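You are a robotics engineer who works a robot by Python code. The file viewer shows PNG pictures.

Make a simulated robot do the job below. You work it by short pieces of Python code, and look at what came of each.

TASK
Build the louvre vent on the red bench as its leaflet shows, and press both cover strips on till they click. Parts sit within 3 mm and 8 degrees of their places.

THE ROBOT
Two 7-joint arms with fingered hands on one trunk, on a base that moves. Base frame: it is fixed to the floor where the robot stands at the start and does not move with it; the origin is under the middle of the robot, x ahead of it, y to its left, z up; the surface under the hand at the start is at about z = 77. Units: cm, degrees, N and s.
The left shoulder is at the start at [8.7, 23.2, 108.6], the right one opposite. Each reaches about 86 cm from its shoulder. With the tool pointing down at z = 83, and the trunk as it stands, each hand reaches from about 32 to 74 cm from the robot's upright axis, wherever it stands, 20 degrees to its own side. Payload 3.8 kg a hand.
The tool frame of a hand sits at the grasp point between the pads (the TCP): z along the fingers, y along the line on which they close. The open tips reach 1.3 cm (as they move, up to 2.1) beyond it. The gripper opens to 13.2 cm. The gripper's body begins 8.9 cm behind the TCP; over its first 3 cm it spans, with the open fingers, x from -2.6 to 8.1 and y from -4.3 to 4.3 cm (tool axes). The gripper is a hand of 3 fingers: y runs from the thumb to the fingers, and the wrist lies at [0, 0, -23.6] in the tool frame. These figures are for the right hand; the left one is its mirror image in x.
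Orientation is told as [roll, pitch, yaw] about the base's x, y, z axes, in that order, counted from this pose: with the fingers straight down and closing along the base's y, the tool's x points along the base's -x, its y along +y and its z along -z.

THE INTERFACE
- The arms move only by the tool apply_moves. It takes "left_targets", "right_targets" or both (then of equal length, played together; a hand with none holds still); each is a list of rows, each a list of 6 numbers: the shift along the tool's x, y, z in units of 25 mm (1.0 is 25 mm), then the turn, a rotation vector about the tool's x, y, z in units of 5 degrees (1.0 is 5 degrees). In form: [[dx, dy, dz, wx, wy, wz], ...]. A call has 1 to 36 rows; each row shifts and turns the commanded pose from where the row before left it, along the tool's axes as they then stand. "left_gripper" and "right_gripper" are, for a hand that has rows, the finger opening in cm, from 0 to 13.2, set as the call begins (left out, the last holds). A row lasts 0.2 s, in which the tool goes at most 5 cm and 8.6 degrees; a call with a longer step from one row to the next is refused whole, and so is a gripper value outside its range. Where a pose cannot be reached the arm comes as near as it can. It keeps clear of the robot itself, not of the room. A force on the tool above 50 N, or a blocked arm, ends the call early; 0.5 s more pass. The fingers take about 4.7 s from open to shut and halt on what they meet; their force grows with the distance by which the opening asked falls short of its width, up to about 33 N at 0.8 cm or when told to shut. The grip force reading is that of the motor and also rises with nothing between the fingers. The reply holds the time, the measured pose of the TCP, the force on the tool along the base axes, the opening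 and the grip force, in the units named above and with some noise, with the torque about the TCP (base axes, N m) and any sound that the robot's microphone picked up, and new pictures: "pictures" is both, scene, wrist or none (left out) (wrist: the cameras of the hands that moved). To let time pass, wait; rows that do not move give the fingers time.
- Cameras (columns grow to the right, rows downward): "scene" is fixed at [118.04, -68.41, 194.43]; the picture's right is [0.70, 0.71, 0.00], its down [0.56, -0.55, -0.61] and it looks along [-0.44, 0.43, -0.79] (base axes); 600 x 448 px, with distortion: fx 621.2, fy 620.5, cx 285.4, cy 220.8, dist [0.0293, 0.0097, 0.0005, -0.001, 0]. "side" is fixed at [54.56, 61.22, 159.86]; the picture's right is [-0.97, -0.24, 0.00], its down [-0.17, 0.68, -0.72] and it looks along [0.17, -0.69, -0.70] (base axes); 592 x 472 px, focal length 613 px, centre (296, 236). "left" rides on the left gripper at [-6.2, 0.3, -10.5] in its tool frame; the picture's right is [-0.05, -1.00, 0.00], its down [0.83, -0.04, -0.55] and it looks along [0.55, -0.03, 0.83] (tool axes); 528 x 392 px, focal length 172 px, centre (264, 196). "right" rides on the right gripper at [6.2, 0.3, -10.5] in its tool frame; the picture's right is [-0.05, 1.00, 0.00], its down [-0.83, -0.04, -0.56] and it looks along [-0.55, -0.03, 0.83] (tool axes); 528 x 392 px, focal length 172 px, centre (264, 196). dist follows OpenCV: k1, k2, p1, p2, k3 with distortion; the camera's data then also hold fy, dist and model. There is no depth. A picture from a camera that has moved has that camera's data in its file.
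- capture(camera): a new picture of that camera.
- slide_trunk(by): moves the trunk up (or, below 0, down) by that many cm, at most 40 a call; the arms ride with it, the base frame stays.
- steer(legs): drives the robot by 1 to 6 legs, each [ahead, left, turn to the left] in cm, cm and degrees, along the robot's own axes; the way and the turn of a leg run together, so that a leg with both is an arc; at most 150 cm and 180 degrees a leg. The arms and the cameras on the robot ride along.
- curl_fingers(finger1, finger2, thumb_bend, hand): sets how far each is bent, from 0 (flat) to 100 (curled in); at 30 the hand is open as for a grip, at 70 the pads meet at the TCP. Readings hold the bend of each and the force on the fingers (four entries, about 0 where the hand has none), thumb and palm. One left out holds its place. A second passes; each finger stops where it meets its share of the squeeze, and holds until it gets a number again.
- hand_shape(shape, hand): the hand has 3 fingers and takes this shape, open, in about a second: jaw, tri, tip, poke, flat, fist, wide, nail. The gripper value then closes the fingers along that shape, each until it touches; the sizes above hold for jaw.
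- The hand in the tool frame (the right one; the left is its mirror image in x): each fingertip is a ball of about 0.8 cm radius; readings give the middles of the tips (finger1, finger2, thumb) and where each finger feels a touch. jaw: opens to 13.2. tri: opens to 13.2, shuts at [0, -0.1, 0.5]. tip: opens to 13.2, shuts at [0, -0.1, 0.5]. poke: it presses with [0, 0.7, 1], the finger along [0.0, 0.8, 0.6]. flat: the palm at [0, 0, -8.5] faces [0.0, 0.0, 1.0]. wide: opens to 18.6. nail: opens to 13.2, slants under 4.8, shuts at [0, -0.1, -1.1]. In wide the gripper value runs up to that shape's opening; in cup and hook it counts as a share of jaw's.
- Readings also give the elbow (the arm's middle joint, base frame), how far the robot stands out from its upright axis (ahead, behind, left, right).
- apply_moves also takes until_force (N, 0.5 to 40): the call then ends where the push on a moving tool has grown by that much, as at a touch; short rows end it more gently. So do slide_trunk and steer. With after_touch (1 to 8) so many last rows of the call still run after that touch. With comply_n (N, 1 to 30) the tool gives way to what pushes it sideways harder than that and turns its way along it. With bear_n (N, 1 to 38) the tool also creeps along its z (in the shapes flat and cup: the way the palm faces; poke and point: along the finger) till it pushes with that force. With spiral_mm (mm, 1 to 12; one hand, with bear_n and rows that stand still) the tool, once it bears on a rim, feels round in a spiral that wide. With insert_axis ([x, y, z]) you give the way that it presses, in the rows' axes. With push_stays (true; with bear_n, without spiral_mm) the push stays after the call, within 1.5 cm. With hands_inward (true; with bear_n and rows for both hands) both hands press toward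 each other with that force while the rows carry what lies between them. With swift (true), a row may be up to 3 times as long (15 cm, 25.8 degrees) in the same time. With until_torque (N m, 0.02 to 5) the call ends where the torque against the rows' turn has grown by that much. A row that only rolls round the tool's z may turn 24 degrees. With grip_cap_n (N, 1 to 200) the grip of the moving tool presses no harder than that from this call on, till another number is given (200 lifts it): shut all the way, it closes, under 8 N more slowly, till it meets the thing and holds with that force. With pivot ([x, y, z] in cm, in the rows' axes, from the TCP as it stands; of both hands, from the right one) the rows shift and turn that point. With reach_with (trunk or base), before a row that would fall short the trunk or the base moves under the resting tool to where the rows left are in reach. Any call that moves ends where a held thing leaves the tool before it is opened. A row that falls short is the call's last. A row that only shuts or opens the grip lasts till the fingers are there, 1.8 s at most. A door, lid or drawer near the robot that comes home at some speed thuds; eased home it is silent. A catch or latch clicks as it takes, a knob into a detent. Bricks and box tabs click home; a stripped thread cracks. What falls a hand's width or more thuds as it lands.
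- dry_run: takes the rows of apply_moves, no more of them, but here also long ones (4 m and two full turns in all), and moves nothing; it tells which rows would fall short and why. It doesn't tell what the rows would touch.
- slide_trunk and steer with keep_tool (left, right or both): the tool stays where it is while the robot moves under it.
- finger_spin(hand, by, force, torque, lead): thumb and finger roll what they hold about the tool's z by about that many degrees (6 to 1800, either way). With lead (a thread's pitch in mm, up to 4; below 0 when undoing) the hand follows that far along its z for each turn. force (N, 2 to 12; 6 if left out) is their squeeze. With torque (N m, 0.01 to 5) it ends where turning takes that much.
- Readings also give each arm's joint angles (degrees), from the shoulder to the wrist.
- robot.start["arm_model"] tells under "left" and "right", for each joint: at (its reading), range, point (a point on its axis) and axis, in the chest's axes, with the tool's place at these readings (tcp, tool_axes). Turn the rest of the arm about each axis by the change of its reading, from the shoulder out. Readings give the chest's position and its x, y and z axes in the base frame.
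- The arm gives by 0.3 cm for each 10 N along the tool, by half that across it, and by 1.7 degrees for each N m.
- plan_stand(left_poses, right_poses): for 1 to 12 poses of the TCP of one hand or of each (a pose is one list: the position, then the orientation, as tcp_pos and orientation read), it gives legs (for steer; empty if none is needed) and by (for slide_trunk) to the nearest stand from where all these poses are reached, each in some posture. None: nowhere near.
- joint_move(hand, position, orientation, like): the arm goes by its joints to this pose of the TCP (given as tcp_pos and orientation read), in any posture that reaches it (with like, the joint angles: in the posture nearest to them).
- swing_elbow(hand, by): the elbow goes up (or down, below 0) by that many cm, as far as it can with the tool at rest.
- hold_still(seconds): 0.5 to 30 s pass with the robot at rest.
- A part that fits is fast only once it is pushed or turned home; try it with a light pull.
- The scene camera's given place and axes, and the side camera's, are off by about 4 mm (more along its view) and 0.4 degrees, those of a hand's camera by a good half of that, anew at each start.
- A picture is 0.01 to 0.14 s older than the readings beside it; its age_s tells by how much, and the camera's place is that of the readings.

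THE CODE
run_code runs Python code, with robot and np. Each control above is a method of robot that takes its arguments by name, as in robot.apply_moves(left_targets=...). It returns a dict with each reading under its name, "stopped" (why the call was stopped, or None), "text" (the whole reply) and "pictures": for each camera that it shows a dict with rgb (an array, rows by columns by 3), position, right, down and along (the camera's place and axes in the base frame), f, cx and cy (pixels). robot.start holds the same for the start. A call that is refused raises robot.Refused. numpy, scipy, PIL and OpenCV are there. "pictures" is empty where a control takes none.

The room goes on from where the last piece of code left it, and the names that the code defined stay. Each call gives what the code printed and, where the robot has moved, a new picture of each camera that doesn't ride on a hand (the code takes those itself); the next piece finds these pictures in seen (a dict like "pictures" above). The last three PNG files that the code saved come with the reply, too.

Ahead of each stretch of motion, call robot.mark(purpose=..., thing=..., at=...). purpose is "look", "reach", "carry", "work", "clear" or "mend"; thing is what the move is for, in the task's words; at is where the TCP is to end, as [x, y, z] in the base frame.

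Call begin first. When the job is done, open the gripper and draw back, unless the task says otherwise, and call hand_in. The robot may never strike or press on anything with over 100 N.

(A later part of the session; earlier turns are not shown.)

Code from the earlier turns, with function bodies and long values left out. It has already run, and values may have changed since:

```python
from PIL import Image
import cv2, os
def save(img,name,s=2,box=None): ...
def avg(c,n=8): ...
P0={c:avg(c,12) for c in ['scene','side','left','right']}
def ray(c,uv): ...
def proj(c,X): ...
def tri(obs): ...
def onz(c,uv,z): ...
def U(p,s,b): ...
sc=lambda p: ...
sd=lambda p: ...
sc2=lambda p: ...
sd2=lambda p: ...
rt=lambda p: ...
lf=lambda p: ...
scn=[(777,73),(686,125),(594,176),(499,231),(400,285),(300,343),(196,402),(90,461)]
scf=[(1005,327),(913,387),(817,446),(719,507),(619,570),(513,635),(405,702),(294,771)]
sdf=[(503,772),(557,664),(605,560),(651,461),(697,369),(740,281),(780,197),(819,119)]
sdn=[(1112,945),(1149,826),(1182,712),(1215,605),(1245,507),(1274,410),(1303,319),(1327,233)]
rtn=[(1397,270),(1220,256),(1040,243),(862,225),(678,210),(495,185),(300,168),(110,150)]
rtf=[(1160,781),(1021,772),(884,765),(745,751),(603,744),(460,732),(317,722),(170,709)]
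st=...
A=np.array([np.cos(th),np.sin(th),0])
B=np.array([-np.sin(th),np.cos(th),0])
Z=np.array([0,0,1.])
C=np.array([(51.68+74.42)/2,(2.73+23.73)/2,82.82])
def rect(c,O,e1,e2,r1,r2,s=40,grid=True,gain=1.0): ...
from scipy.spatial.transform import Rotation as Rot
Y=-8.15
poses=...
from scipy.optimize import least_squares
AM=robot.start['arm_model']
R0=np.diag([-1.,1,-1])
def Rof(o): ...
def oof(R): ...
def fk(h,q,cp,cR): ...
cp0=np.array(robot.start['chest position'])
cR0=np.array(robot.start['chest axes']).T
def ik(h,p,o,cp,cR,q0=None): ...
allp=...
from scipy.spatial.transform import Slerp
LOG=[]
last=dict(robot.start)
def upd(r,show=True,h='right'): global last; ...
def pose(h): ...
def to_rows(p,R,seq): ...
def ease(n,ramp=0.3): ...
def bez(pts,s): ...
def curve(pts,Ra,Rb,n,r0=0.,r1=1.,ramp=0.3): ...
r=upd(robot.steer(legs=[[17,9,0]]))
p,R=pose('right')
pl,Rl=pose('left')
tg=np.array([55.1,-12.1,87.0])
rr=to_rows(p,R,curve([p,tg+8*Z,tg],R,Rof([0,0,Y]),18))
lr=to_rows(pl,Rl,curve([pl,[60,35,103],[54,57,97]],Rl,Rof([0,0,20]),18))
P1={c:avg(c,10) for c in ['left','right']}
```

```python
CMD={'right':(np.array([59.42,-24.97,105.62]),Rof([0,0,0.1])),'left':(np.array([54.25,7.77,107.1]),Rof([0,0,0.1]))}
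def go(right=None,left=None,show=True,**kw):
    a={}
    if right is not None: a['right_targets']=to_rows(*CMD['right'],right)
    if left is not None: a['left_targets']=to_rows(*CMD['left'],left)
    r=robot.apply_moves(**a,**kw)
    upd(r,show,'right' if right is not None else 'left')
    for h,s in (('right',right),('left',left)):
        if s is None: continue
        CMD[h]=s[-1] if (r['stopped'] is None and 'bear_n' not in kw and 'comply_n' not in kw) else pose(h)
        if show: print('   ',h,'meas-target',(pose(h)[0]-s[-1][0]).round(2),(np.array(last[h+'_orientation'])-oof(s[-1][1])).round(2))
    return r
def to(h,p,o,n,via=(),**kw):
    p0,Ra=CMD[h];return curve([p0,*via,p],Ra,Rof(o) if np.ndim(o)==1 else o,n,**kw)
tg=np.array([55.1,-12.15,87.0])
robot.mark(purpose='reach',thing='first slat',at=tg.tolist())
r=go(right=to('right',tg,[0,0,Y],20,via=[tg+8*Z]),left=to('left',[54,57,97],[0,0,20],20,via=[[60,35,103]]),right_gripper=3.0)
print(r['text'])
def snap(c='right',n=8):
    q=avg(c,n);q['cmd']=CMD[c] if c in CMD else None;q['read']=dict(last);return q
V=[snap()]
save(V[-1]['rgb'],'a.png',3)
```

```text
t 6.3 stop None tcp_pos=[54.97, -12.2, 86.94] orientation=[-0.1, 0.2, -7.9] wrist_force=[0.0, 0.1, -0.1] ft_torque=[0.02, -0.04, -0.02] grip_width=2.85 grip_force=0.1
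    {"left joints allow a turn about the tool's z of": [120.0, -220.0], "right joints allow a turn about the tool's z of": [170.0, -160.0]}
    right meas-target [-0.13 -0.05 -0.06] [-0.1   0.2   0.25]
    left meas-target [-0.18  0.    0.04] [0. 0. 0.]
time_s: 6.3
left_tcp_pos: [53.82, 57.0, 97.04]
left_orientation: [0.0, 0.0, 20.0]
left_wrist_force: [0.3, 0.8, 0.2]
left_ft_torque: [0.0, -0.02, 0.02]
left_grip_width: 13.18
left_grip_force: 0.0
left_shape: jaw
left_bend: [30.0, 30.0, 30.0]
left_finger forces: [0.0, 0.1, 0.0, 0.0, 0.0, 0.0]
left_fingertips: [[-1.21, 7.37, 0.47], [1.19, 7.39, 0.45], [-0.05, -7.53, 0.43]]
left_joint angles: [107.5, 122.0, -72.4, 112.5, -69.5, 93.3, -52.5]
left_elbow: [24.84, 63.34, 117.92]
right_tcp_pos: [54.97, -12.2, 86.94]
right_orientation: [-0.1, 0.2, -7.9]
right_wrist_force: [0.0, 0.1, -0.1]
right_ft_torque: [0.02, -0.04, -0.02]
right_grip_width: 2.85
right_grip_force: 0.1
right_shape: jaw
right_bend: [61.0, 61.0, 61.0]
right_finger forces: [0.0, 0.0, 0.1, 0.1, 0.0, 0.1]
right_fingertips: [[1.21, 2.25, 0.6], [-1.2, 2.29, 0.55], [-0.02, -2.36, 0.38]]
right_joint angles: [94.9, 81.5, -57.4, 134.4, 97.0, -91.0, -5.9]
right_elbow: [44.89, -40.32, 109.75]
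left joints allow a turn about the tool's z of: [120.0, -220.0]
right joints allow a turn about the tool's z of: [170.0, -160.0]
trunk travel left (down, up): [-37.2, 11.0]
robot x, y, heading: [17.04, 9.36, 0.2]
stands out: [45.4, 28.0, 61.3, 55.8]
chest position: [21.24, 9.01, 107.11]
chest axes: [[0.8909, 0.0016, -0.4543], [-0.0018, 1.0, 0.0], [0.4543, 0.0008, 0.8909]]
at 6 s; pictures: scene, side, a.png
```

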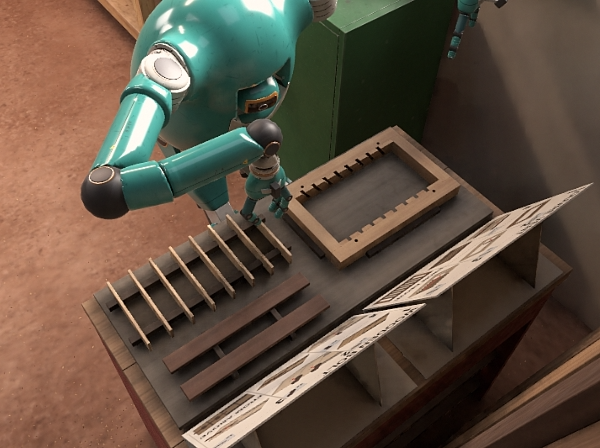

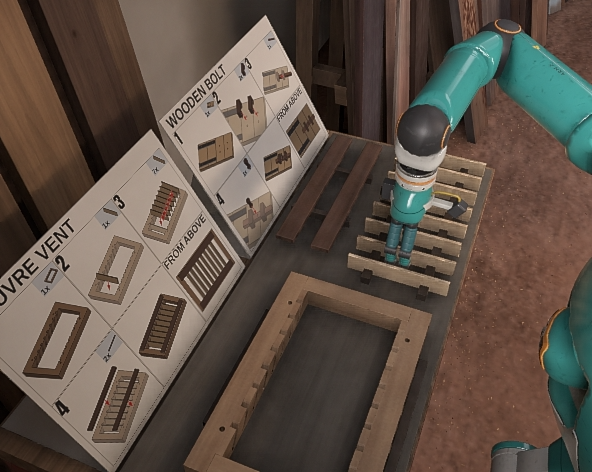

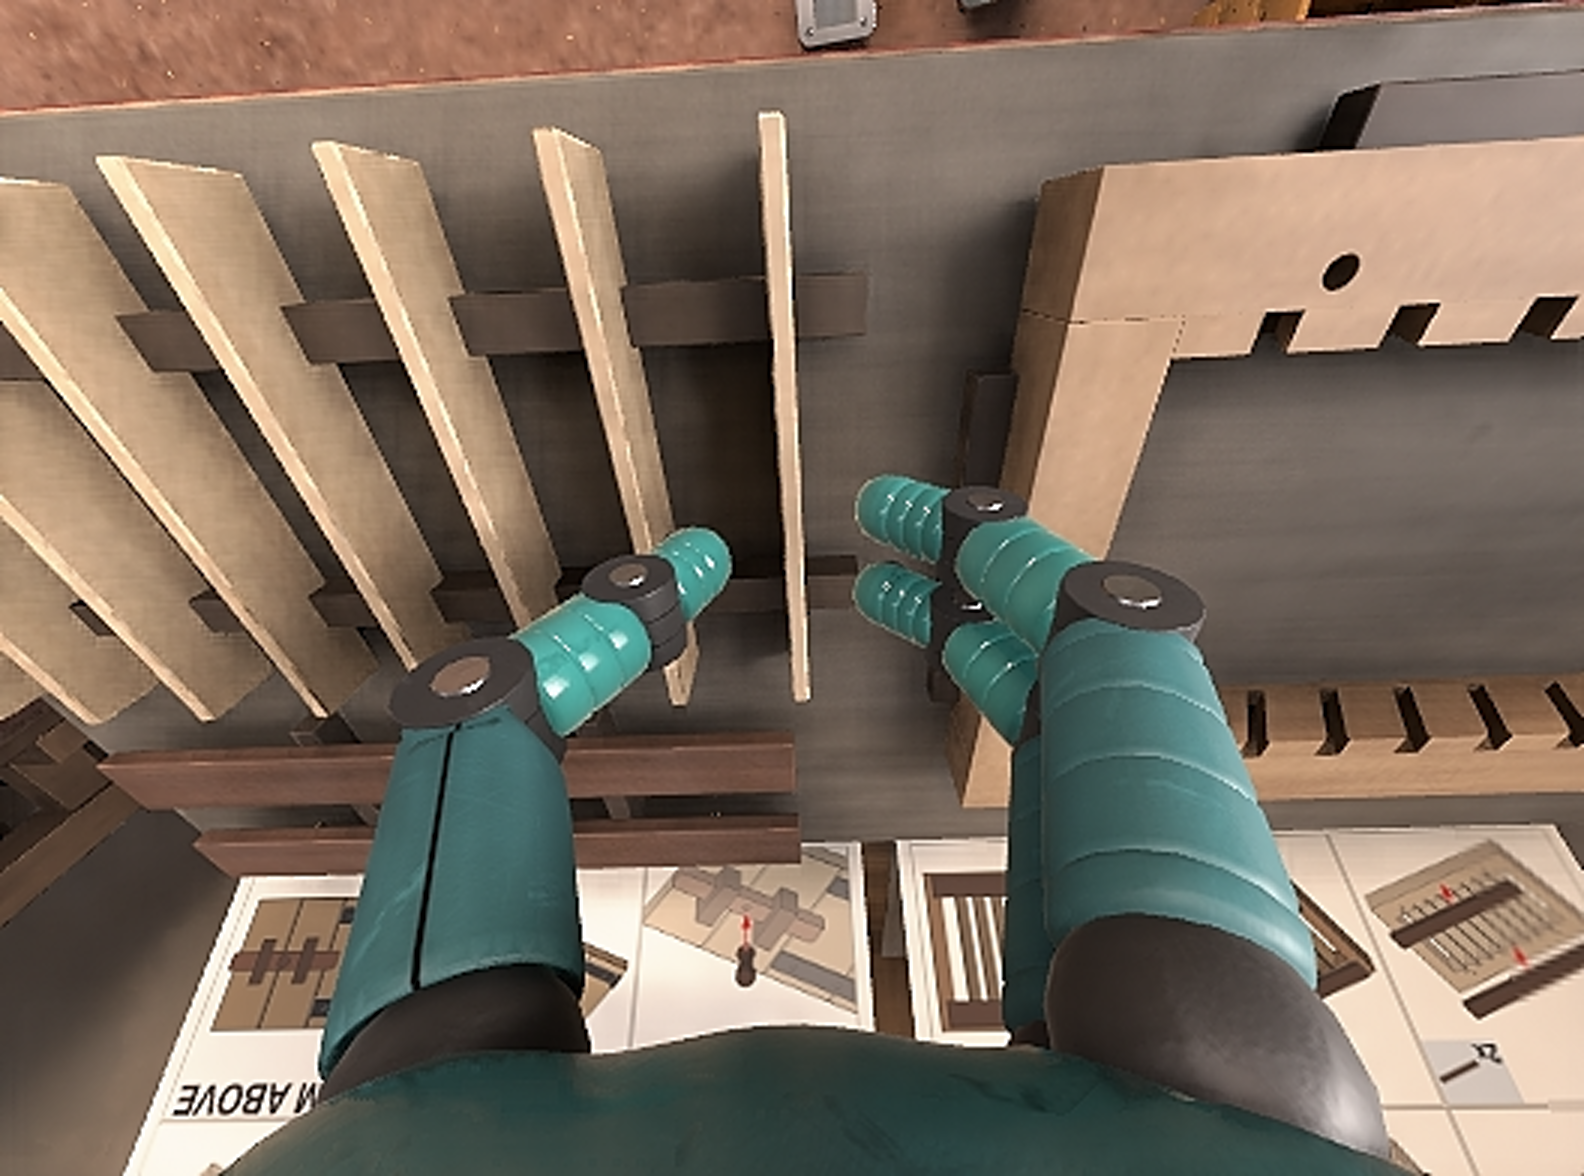

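```python
def camR(c): return np.array([c['right'],c['down'],c['along']]).T
Ms=[];ts=[]
for c,rd in [(P0['right'],robot.start),(P1['right'],LOG[0]),(V[0],LOG[1])]:
    R=Rof(rd['right_orientation']);Ms.append(R.T@camR(c));ts.append(R.T@(c['position']-rd['right_tcp_pos']))
    print(np.round(Ms[-1].T,4).tolist(),ts[-1])
M0=Rot.from_matrix(Ms).mean().as_matrix();t0=np.array([6.2,0.3,-10.5])
def mkcam(p,R,M=None,t=None,base=None):
    M=M0 if M is None else M;t=t0 if t is None else t
    W=R@M;d=dict(base) if base else {}
    d.update(position=p+R@t,right=W[:,0],down=W[:,1],along=W[:,2],f=171.6,cx=264.,cy=196.);return d
TC=mkcam(np.zeros(3),np.eye(3))
def onpl(c,uv,ax,val):
    o,d=ray(c,uv);return o+d*(val-o[ax])/d[ax]
for nm,uv,x in [('thumb dip',(628,574),.9),('thumb pip',(460,676),1.05),('f1 dip',(985,500),2.1),('f1 pip',(1133,591),2.2),('thumb tip',(698,561),0),('f1 tip',(891,510),1.2),('f2 tip',(887,594),-1.2)]:
    print(nm,onpl(TC,np.array(uv)/3,0,x))
print(proj(TC,last['right_fingertips'])*3)
c=V[0]
for uv in [(760,113),(783,112),(794,700),(810,699)]:
    X=onz(c,np.array(uv)/3,82.8);print(X,(X-C)@A,(X-C)@B)
for uv in [(1270,313),(1304,310),(1255,354),(1288,352),(1340,272),(1172,359),(1106,166)]:
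    X=onz(c,np.array(uv)/3,82.8);print(X,round((X-C)@A,2),round((X-C)@B,2))
save(avg('scene',4)['rgb'],'a.png',8,(215,135,315,265))
save(avg('side',4)['rgb'],'b.png',8,(340,170,490,310))
save(np.clip(c['f32']*2,0,255).astype(np.uint8),'c.png',6,(20,225,290,300))
```

```text
[[-0.0524, 0.9987, 0.0002], [-0.8311, -0.0436, -0.5545], [-0.5536, -0.0291, 0.8322]] [  6.14   0.42 -10.69]
[[-0.0525, 0.9987, 0.0018], [-0.8316, -0.0429, -0.5537], [-0.5528, -0.0306, 0.8327]] [  6.04   0.3  -10.51]
[[-0.0512, 0.9987, -0.0002], [-0.8316, -0.0428, -0.5536], [-0.5529, -0.0281, 0.8327]] [  6.09   0.29 -10.59]
thumb dip [ 0.9  -3.27 -1.76]
thumb pip [ 1.05 -5.   -4.76]
f1 dip [ 2.1   3.66 -1.67]
f1 pip [ 2.2   4.57 -4.9 ]
thumb tip [ 0.   -2.3   0.18]
f1 tip [ 1.2   2.24 -0.02]
f2 tip [-1.2   2.3   0.18]
[[887.39 498.2 ]
 [884.52 585.91]
 [696.77 557.68]]
[ 46.52 -11.3   82.8 ] -12.884425833166096 -26.62732119922625
[ 46.6  -10.82  82.8 ] -12.877142650431761 -26.13614953537286
[ 63.87 -13.85  82.8 ] 4.654030820937195 -26.68607115718438
[ 63.94 -13.21  82.8 ] 4.626989609064136 -26.04384542918739
[52.64  0.56 82.8 ] -8.51 -14.02
[52.73  1.38 82.8 ] -8.54 -13.19
[53.6   0.47 82.8 ] -7.55 -13.97
[53.71  1.31 82.8 ] -7.56 -13.13
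[52.    1.96 82.8 ] -9.34 -12.73
[53.32 -1.65 82.8 ] -7.53 -16.11
[48.83 -3.93 82.8 ] -11.65 -19.0
at 6 s; pictures: a.png, b.png, c.png
```

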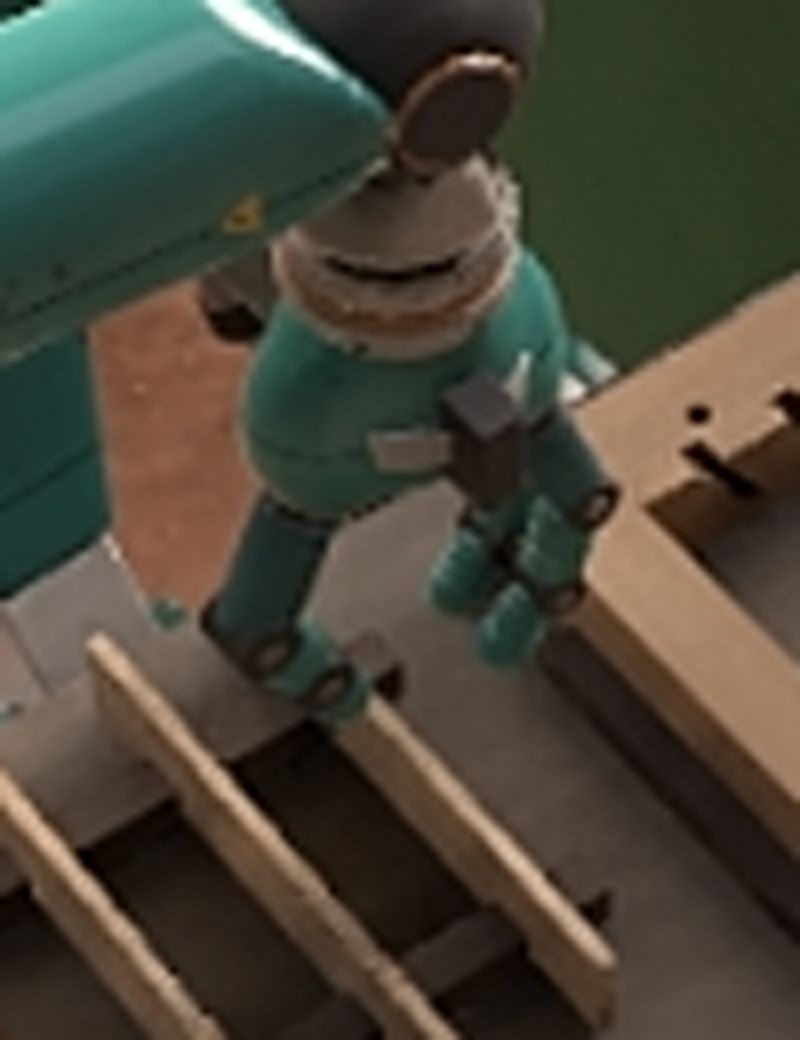

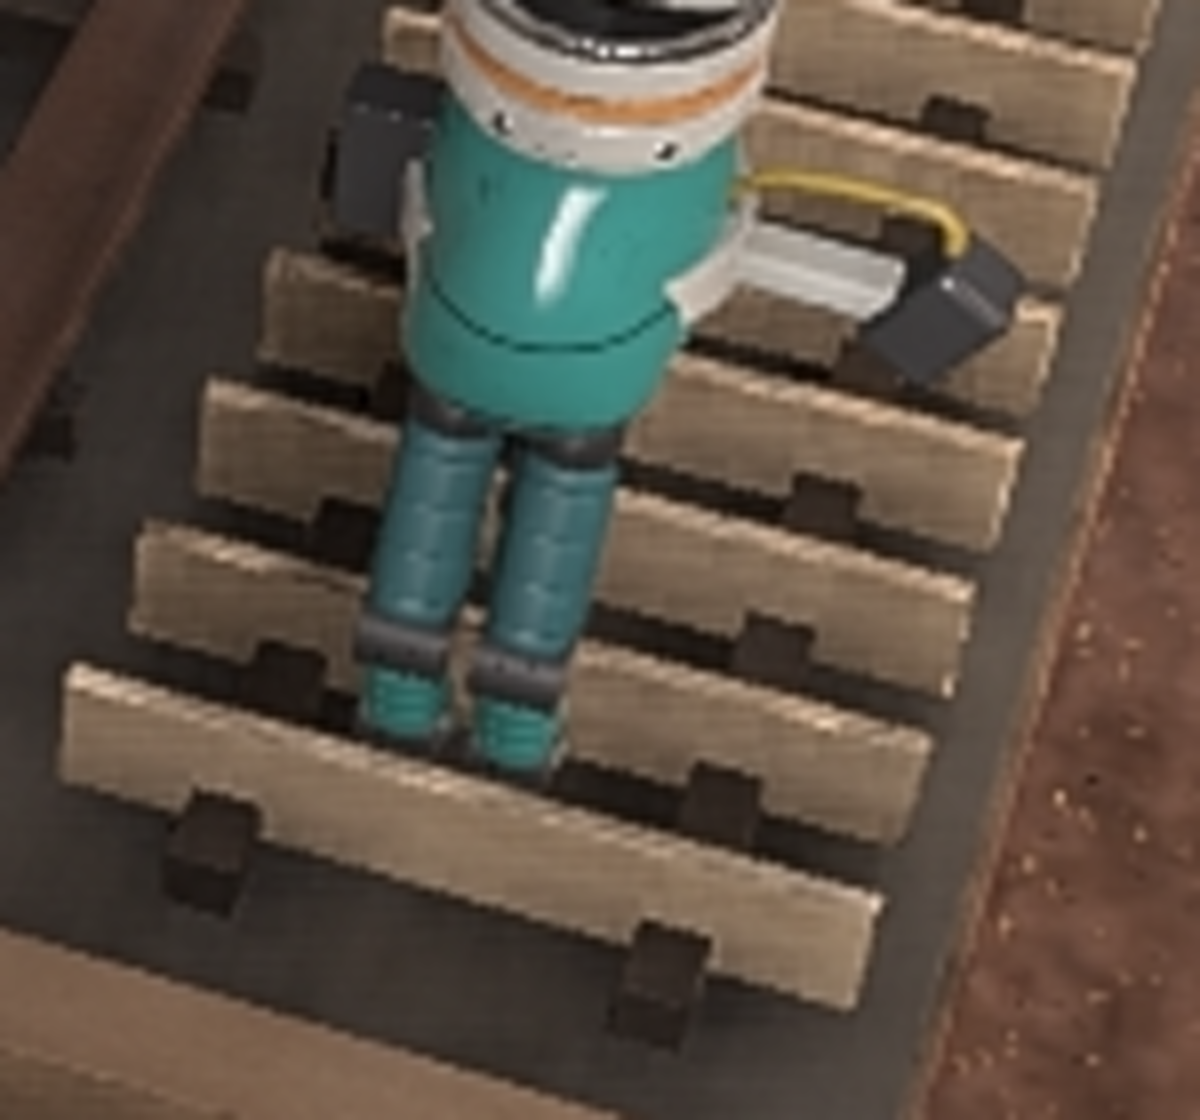

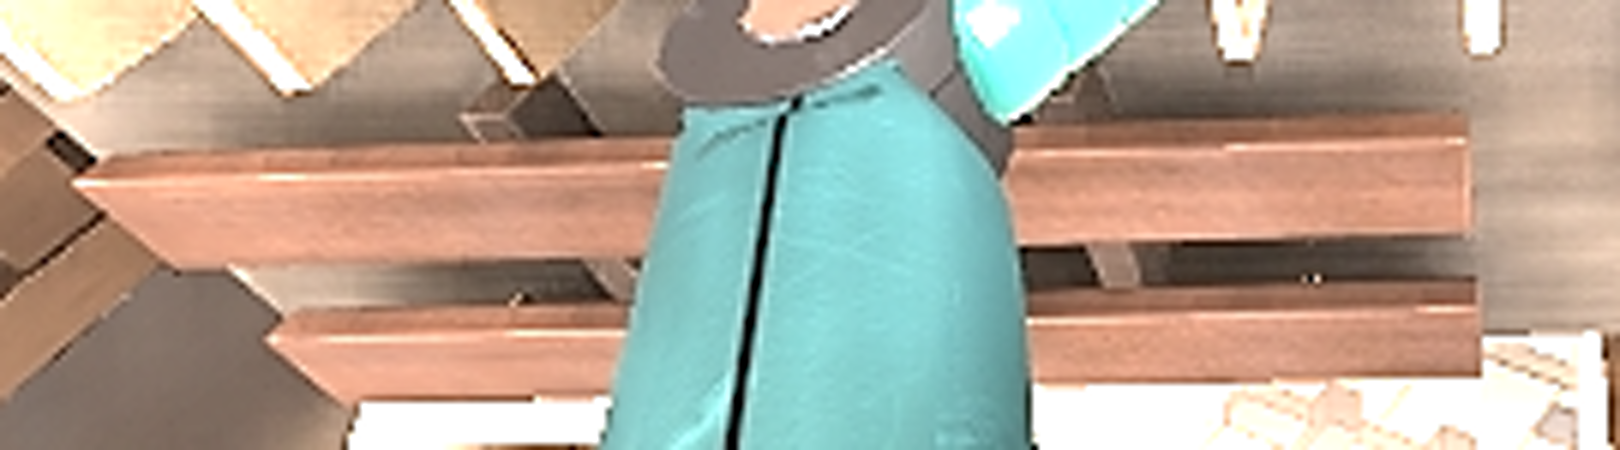

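```python
G=dict(cx=63.2,cy=13.0,zt=82.8,yaw=-8.2,oa=12.2,ob=18.5,ia=8.0,ib=15.5,sa=9.0,ha=9.8,hb=12.0,b0=-12.9,pitch=3.4,w=0.85,tilt=35.,H=3.4,
       sl=17.8,st=0.55,sh=3.2,sz=82.8,L=34.0,W=3.5,T=0.8,cz=81.7)
for i in range(8): G.update({f's{i}a':-4.3,f's{i}b':-26.2-5*i,f's{i}y':0.})
G.update(c0a=10.3,c0b=-43.6,c0y=0.,c1a=17.1,c1b=-43.6,c1y=0.)
for m in ('right','left','scene','side'):
    for j in range(6): G[f'm{m}{j}']=0.
def axes(g):
    t=np.radians(g['yaw']);return np.array([[np.cos(t),np.sin(t),0],[-np.sin(t),np.cos(t),0],[0,0,1]])
def F(g,a,b,z=0): return np.array([g['cx'],g['cy'],g['zt']])+np.array([a,b,z])@axes(g)
def SL(g,i,e,s=0,d=0): return F(g,g[f's{i}a']+e*g['sl']/2,g[f's{i}b']+s*g['st']/2+e*g['sl']/2*np.radians(g[f's{i}y']),g['sz']-g['zt']-d*g['sh'])
def ST(g,i,sa,sb,d=0): 
    y=np.radians(g[f'c{i}y']);return F(g,g[f'c{i}a']+sa*g['W']/2-sb*g['L']/2*y,g[f'c{i}b']+sb*g['L']/2+sa*g['W']/2*y,g['cz']-g['zt']-d*g['T'])
def pt(g,k):
    t=k[0]
    if t=='o': return F(g,k[1]*g['oa'],k[2]*g['ob'],-g['H']*(k[3] if len(k)>3 else 0))
    if t=='i': return F(g,k[1]*g['ia'],k[2]*g['ib'],-g['H']*(k[3] if len(k)>3 else 0))
    if t=='h': return F(g,k[1]*g['ha'],k[2]*g['hb'])
    if t=='n': # notch: side, index, edge, back?, depth
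        d=k[5] if len(k)>5 else 0
        return F(g,k[1]*(g['sa'] if k[4] else g['ia']),g['b0']+k[2]*g['pitch']+k[3]*g['w']/2+d*np.tan(np.radians(g['tilt'])),-d)
    if t=='s': return SL(g,*k[1:])
    if t=='c': return ST(g,*k[1:])
MT={'right':(M0,np.array([6.15,0.3,-10.55]))}
Ml=Rot.from_matrix([Rof(robot.start['left_orientation']).T@camR(P0['left']),Rof(LOG[0]['left_orientation']).T@camR(P1['left'])]).mean().as_matrix()
MT['left']=(Ml,np.array([-6.2,0.3,-10.5]))
VW={}
def addview(name,c,kind,rd=None):
    v=dict(c=c,kind=kind,pts=[],edges=[])
    if kind in MT:
        M,t=MT[kind];R1=Rot.from_matrix(camR(c)@M.T).as_matrix();p1=c['position']-R1@t
        v['p']=(p1+np.array(rd[kind+'_tcp_pos']))/2;v['R']=Rot.from_matrix([R1,Rof(rd[kind+'_orientation'])]).mean().as_matrix()
        for j in range(6): G[f'v{name}_{j}']=0.
    VW[name]=v;return v
def rv(x): return cv2.Rodrigues(np.radians(np.array(x,float)))[0]
def mount(g,kind):
    m=np.array([g[f'm{kind}{j}'] for j in range(6)]);M,t=MT[kind];return rv(m[3:])@M,t+m[:3]
def vpose(g,name):
    v=VW[name];e=np.array([g[f'v{name}_{j}'] for j in range(6)]);return v['p']+e[:3],rv(e[3:])@v['R']
def vcam(g,name):
    v=VW[name];k=v['kind']
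    if k in MT: return mkcam(*vpose(g,name),*mount(g,k),base=v['c'])
    return fixcam(v['c'],k,g)
def fixcam(c,k,g=None):
    g=g or G
    m=np.array([g[f'm{k}{j}'] for j in range(6)]);W=rv(m[3:])@camR(c);d=dict(c);d.update(position=c['position']+m[:3],right=W[:,0],down=W[:,1],along=W[:,2]);return d
v=addview('sc',P0['scene'],'scene')
v['pts']=[(k,sc(p)) for k,p in [(('o',1,-1),(452,885)),(('o',-1,-1),(58,470)),(('o',1,1),(1172,422)),(('o',-1,1),(757,68)),(('i',1,-1),(443,767)),(('i',-1,-1),(183,500)),(('i',1,1),(1043,387)),(('i',-1,1),(772,160)),(('h',1,-1),(547,753)),(('h',-1,-1),(224,431)),(('h',1,1),(1013,456)),(('h',-1,1),(679,170))]]
v['pts']+=[(('s',i,-1),sc2(scn[i])) for i in range(8)]+[(('s',i,1),sc2(scf[i])) for i in range(8)]
sk={'A near +y':('c',0,-1,1),'A far +y':('c',0,1,1),'A near -y':('c',0,-1,-1),'A far -y':('c',0,1,-1),'B near +y':('c',1,-1,1),'B far +y':('c',1,1,1),'B near -y':('c',1,-1,-1),'B far -y':('c',1,1,-1)}
v['pts']+=[(sk[k],sc2(st[k][0])) for k in sk]
v=addview('sd',P0['side'],'side')
v['pts']=[(k,sd(p)) for k,p in [(('o',1,-1),(608,80)),(('o',-1,-1),(1312,297)),(('o',1,1),(70,1048)),(('i',1,-1),(693,180)),(('i',-1,-1),(1157,322)),(('i',1,1),(265,1010)),(('h',1,-1),(600,238)),(('h',-1,-1),(1186,427)),(('h',1,1),(260,870))]]
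v['pts']+=[(('s',i,-1),sd2(sdn[i])) for i in range(8)]+[(('s',i,1),sd2(sdf[i])) for i in range(8)]+[(sk[k],sd2(st[k][1])) for k in sk]
v=addview('r0',P0['right'],'right',robot.start)
v['pts']=[(k,U(p,9,(390,125))) for k,p in [(('o',-1,-1),(246,215)),(('i',-1,-1),(265,400)),(('h',-1,-1),(453,337)),(('h',1,1),(770,995)),(('o',1,1),(905,1060)),(('i',1,1),(925,960))]]+[(('s',i,-1),rt(rtn[i])) for i in range(8) if i!=5]+[(('s',i,1),rt(rtf[i])) for i in range(8)]
t3=lambda L:[(k,(p[0]/3,p[1]/3)) for k,p in L]
v=addview('r1',P1['right'],'right',LOG[0])
v['pts']=t3([(('o',-1,-1),(1219,112)),(('i',-1,-1),(1227,222)),(('h',-1,-1),(1311,186)),(('o',1,-1),(1038,547)),(('o',1,1),(1498,584)),(('h',1,1),(1444,551)),(('i',1,1),(1505,531)),(('s',0,-1),(1077,54)),(('s',1,-1),(971,39)),(('s',2,-1),(864,24)),(('s',3,-1),(756,9)),(('s',0,1),(970,436)),(('s',1,1),(894,429)),(('s',2,1),(818,423)),(('s',3,1),(740,415)),(('s',4,1),(661,408)),(('s',5,1),(581,401)),(('s',6,1),(500,393)),(('s',7,1),(417,385)),(('c',0,-1,1),(941,484)),(('c',0,1,1),(931,528)),(('c',0,-1,-1),(455,444)),(('c',0,1,-1),(467,489)),(('c',1,-1,1),(921,566)),(('c',1,1,1),(914,600))])
v=addview('l1',P1['left'],'left',LOG[0])
v['pts']=t3([(('h',-1,-1),(869,405)),(('h',-1,1),(497,330)),(('i',-1,-1),(930,385)),(('i',-1,1),(435,285)),(('o',-1,-1),(951,456)),(('o',-1,1),(393,349)),(('i',1,-1),(1034,52)),(('s',0,1),(1186,192)),(('s',0,-1),(1042,491)),(('s',1,1),(1267,212)),(('s',1,-1),(1105,503)),(('c',0,-1,1),(1232,101)),(('c',0,1,1),(1276,10))])
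v=addview('l0',P0['left'],'left',robot.start)
v['pts']=[(('h',-1,-1),lf((292,42))),(('o',-1,-1),lf((452,175))),(('s',0,-1),lf((620,260))),(('s',1,-1),lf((733,286)))]
v=addview('r2',V[0],'right',LOG[1])
v['pts']=t3([(('o',-1,-1),(1106,166)),(('o',-1,-1,1),(1043,181)),(('i',-1,-1),(1172,359)),(('h',-1,-1),(1340,272)),(('o',1,-1),(962,806)),(('n',-1,0,-1,1),(1270,313)),(('n',-1,0,1,1),(1304,310)),(('n',-1,0,-1,0),(1255,354)),(('n',-1,0,1,0),(1288,352)),(('n',-1,2,-1,1),(1544,298)),(('n',-1,2,1,1),(1578,296)),(('n',-1,2,-1,0),(1516,340)),(('n',-1,2,1,0),(1551,338)),
 (('s',0,-1,-1),(760,113)),(('s',0,-1,1),(783,112)),(('s',0,1,-1),(795,700)),(('s',0,1,1),(809,699)),(('s',1,-1,-1),(532,130)),(('s',2,-1,-1),(312,143)),(('s',3,-1,-1),(95,157)),(('s',3,-1,1,1),(240,174)),(('s',2,-1,1,1),(418,162)),(('s',1,1),(679,705)),(('s',4,1),(322,716)),(('s',5,1),(207,721)),(('c',0,-1,1),(795,745)),(('c',0,1,1),(796,792)),(('c',0,-1,-1),(97,767)),(('c',0,1,-1),(146,810)),(('c',1,-1,1),(799,826)),(('c',1,1,1),(800,863)),(('c',1,-1,-1),(194,844)),(('c',0,-1,1,1),(794,732))])
def resid(g,names,verbose=False):
    out=[]
    for n in names:
        v=VW[n];c=vcam(g,n)
        if v['pts']:
            e=(proj(c,[pt(g,k) for k,_ in v['pts']])-np.array([p for _,p in v['pts']]))
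            out.append((e/np.array([[0.25 if k[0]=='h' else 0.6] for k,_ in v['pts']])).ravel())
            if verbose: print(n,'pts rms',e.std().round(2),'max',np.abs(e).max().round(2),v['pts'][np.abs(e).max(1).argmax()][0])
        if v['edges']:
            E=v['edges'];pa=proj(c,[pt(g,e[0]) for e in E]);pb=proj(c,[pt(g,e[1]) for e in E]);ee=[]
            for e,a,b in zip(E,pa,pb):
                d=(b-a)/np.linalg.norm(b-a);r_=(e[2]-a)@np.array([-d[1],d[0]]);ee.append(r_);out.append(r_/0.35/np.sqrt(max(1,len(r_)/3)))
            if verbose: print(n,'edges',len(E),'rms',np.concatenate(ee).std().round(2))
        if v['kind'] in MT: out.append(np.array([g[f'v{n}_{j}'] for j in range(6)])/np.array([.06]*3+[.08]*3))
    for m,s in (('right',.25),('left',.25),('scene',.5),('side',.5)): out.append(np.array([g[f'm{m}{j}'] for j in range(6)])/s)
    return np.concatenate(out)
def solve(names,keys,verbose=True):
    x0=np.array([G[k] for k in keys])
    def f(x):
        g=dict(G);g.update(zip(keys,x));return np.r_[resid(g,names),(x-x0)/3]
    s=least_squares(f,x0,loss='soft_l1',f_scale=1.5,max_nfev=25);G.update(zip(keys,map(float,s.x)))
    if verbose: resid(G,names,True)
    sdv=np.sqrt(np.diag(np.linalg.inv(s.jac.T@s.jac)));return dict(zip(keys,sdv))
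S=solve(list(VW),list(G))
print({k:(round(G[k],2),round(float(S[k]),2)) for k in G if k[0]!='v'})
```

```text
sc pts rms 0.29 max 0.93 ('c', 0, 1, -1)
sd pts rms 0.34 max 1.03 ('c', 0, -1, 1)
r0 pts rms 0.24 max 0.62 ('s', 2, 1)
r1 pts rms 0.34 max 0.89 ('i', 1, 1)
l1 pts rms 0.42 max 0.95 ('i', -1, 1)
l0 pts rms 0.32 max 0.58 ('o', -1, -1)
r2 pts rms 0.31 max 0.74 ('c', 1, -1, 1)
{'cx': (63.26, 0.18), 'cy': (12.84, 0.18), 'zt': (82.26, 0.22), 'yaw': (-8.02, 0.13), 'oa': (12.16, 0.04), 'ob': (18.46, 0.05), 'ia': (7.95, 0.03), 'ib': (15.46, 0.05), 'sa': (8.93, 0.03), 'ha': (9.79, 0.03), 'hb': (11.99, 0.03), 'b0': (-12.86, 0.05), 'pitch': (3.42, 0.02), 'w': (0.87, 0.04), 'tilt': (35.0, 3.0), 'H': (3.43, 0.14), 'sl': (17.88, 0.05), 'st': (0.52, 0.05), 'sh': (3.08, 0.08), 'sz': (82.35, 0.22), 'L': (33.85, 0.09), 'W': (3.38, 0.05), 'T': (0.78, 0.12), 'cz': (81.31, 0.22), 's0a': (-4.48, 0.03), 's0b': (-26.0, 0.07), 's0y': (0.05, 0.16), 's1a': (-4.45, 0.03), 's1b': (-31.02, 0.08), 's1y': (0.07, 0.2), 's2a': (-4.45, 0.04), 's2b': (-36.0, 0.09), 's2y': (0.09, 0.26), 's3a': (-4.46, 0.04), 's3b': (-41.0, 0.1), 's3y': (0.06, 0.27), 's4a': (-4.44, 0.06), 's4b': (-46.0, 0.11), 's4y': (-0.28, 0.32), 's5a': (-4.43, 0.07), 's5b': (-51.01, 0.13), 's5y': (-0.24, 0.4), 's6a': (-4.45, 0.07), 's6b': (-56.01, 0.13), 's6y': (0.05, 0.34), 's7a': (-4.46, 0.07), 's7b': (-61.0, 0.14), 's7y': (-0.15, 0.34), 'c0a': (10.13, 0.05), 'c0b': (-43.49, 0.1), 'c0y': (-0.02, 0.12), 'c1a': (16.89, 0.07), 'c1b': (-43.46, 0.11), 'c1y': (0.12, 0.16), 'mright0': (0.13, 0.18), 'mright1': (-0.04, 0.18), 'mright2': (0.16, 0.2), 'mright3': (-0.11, 0.08), 'mright4': (0.09, 0.1), 'mright5': (-0.07, 0.13), 'mleft0': (-0.05, 0.19), 'mleft1': (-0.03, 0.18), 'mleft2': (-0.25, 0.2), 'mleft3': (0.11, 0.18), 'mleft4': (-0.09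, 0.21), 'mleft5': (0.24, 0.14), 'mscene0': (-0.09, 0.35), 'mscene1': (0.9, 0.37), 'mscene2': (-0.04, 0.33), 'mscene3': (-0.55, 0.13), 'mscene4': (-0.07, 0.15), 'mscene5': (0.02, 0.13), 'mside0': (0.15, 0.29), 'mside1': (-0.15, 0.25), 'mside2': (-0.14, 0.28), 'mside3': (0.02, 0.11), 'mside4': (0.04, 0.14), 'mside5': (0.12, 0.13)}
at 6 s; pictures: none, as the robot has not moved
```

```python
def big(c,s,box=None,gain=1):
    img=np.clip(c['f32']*gain,0,255).astype(np.uint8)
    if box is None: box=(0,0,img.shape[1],img.shape[0])
    return cv2.resize(np.ascontiguousarray(img[box[1]:box[3],box[0]:box[2]]),None,fx=s,fy=s,interpolation=cv2.INTER_CUBIC),(lambda p:(np.array(p)-box[:2])*s-0.5)
def dots(im,P,col=(255,0,0),r=1):
    for p in P: cv2.circle(im,(int(round(p[0]*8)),int(round(p[1]*8))),r*8,col,-1,cv2.LINE_AA,3)
def sphere(cam,X,r,n=24):
    d=np.array(X)-cam['position'];D=np.linalg.norm(d);d/=D;u=np.cross(d,[0,1,0]);u/=np.linalg.norm(u);w=np.cross(d,u);rr=r/np.sqrt(1-(r/D)**2)
    return proj(cam,[X+rr*(np.cos(a)*u+np.sin(a)*w) for a in np.linspace(0,2*np.pi,n,endpoint=False)])
tc=mkcam(np.zeros(3),np.eye(3),*mount(G,'right'))
ims=[]
for c,rd in [(P1['right'],LOG[0]),(V[0],LOG[1])]:
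    im,T=big(c,6,(140,145,400,225))
    for X in rd['right_fingertips']: dots(im,T(sphere(tc,np.array(X),0.8)))
    ims.append(im)
Image.fromarray(np.vstack(ims)).save('a.png')
```

```text
at 6 s; pictures: a.png
```

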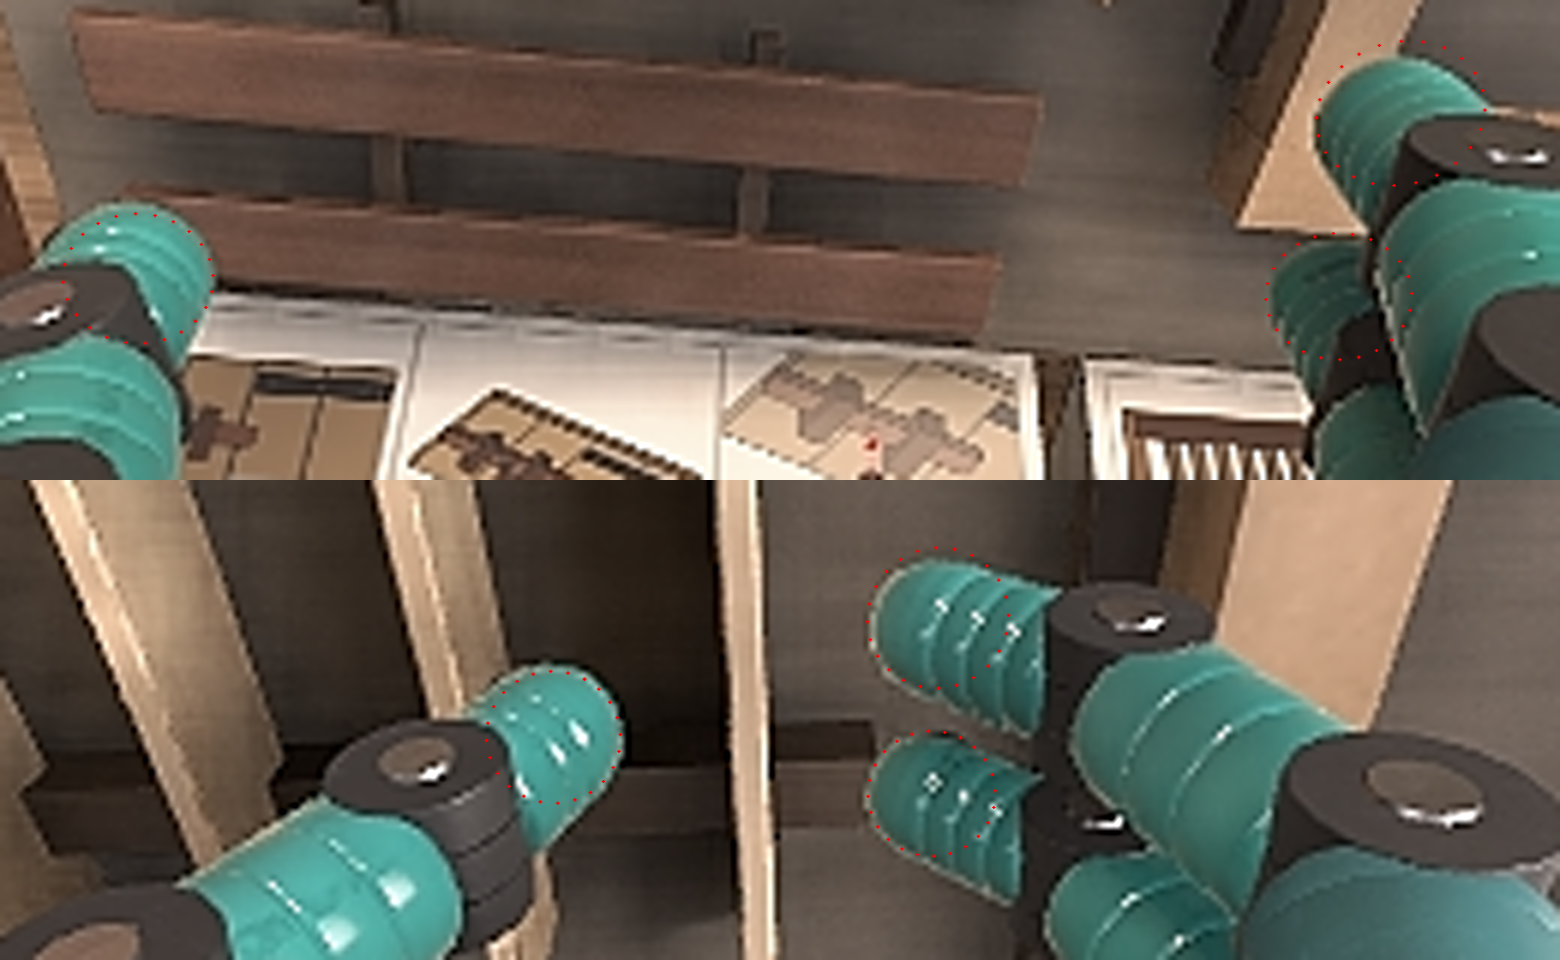

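```python
A,B,_=axes(G);Y=G['yaw']
OFF=0.6
def gpos(i): return F(G,G[f's{i}a']-OFF,G[f's{i}b'],G['sz']-G['zt']-0.3)
print('view pose - cmd',vpose(G,'r2')[0]-CMD['right'][0],oof(vpose(G,'r2')[1]))
CMD['right']=vpose(G,'r2')
g0=gpos(0);print(g0)
robot.mark(purpose='reach',thing='first slat',at=g0.tolist())
r=go(right=to('right',g0,[0,0,Y],5))
V.append(snap())
r=go(right=[CMD['right']],right_gripper=0,grip_cap_n=20)
print(r['text'])
V.append(snap())
save(V[-2]['rgb'],'a.png',3);save(V[-1]['rgb'],'b.png',3)
```

```text
view pose - cmd [-0.08 -0.03 -0.02] [-0.07  0.19 -7.87]
[ 54.6  -12.19  82.05]
t 7.7 stop None tcp_pos=[54.69, -12.19, 82.1] orientation=[0.2, -0.2, -8.5] wrist_force=[-0.7, -0.9, 0.5] ft_torque=[-0.01, -0.02, -0.01] grip_width=2.85 grip_force=0.0
    {"right joints allow a turn about the tool's z of": [170.0, -160.0]}
    right meas-target [0.09 0.   0.05] [ 0.2  -0.2  -0.48]
t 9.2 stop None tcp_pos=[54.7, -12.18, 82.11] orientation=[0.3, -0.2, -8.5] wrist_force=[-1.0, 1.0, -1.1] ft_torque=[0.02, 0.01, -0.02] grip_width=0.21 grip_force=20.2
    {'left_mean force': [-0.11, -0.03, -0.02], 'right_mean force': [0.06, -0.11, 0.01], 'right_touch': [[1.05, 0.15, 0.52], [-1.16, 0.17, 0.51], [0.0, -0.47, 0.39]], "right joints allow a turn about the tool's z of": [170.0, -160.0]}
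    right meas-target [0.1  0.01 0.06] [ 0.3  -0.2  -0.48]
time_s: 9.2
left_tcp_pos: [53.86, 57.0, 97.03]
left_orientation: [0.0, 0.0, 20.0]
left_wrist_force: [0.2, 0.1, -0.4]
left_mean force: [-0.11, -0.03, -0.02]
left_ft_torque: [0.02, -0.01, 0.0]
left_grip_width: 13.18
left_grip_force: 0.0
left_shape: jaw
left_bend: [30.0, 30.0, 30.0]
left_finger forces: [0.0, 0.1, 0.0, 0.1, 0.0, 0.0]
left_fingertips: [[-1.21, 7.37, 0.47], [1.19, 7.39, 0.45], [-0.05, -7.53, 0.43]]
left_joint angles: [107.5, 121.9, -72.4, 112.5, -69.6, 93.3, -52.4]
left_elbow: [24.84, 63.34, 117.92]
right_tcp_pos: [54.7, -12.18, 82.11]
right_orientation: [0.3, -0.2, -8.5]
right_wrist_force: [-1.0, 1.0, -1.1]
right_mean force: [0.06, -0.11, 0.01]
right_ft_torque: [0.02, 0.01, -0.02]
right_grip_width: 0.21
right_grip_force: 20.2
right_shape: jaw
right_bend: [70.0, 70.0, 69.0]
right_finger forces: [8.6, 8.8, 0.0, 0.0, 16.9, 0.0]
right_fingertips: [[1.21, 0.76, 0.54], [-1.18, 0.72, 0.49], [0.1, -1.01, 0.35]]
right_touch: [[1.05, 0.15, 0.52], [-1.16, 0.17, 0.51], [0.0, -0.47, 0.39]]
right_joint angles: [88.7, 80.1, -60.6, 135.5, 88.3, -86.6, -4.5]
right_elbow: [45.04, -40.46, 107.7]
right joints allow a turn about the tool's z of: [170.0, -160.0]
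trunk travel left (down, up): [-37.2, 11.0]
robot x, y, heading: [17.04, 9.36, 0.2]
stands out: [45.4, 28.0, 61.3, 56.1]
chest position: [21.26, 9.02, 107.11]
chest axes: [[0.8908, 0.0016, -0.4545], [-0.0018, 1.0, 0.0], [0.4545, 0.0008, 0.8908]]
at 9 s; pictures: scene, side, a.png, b.png
```

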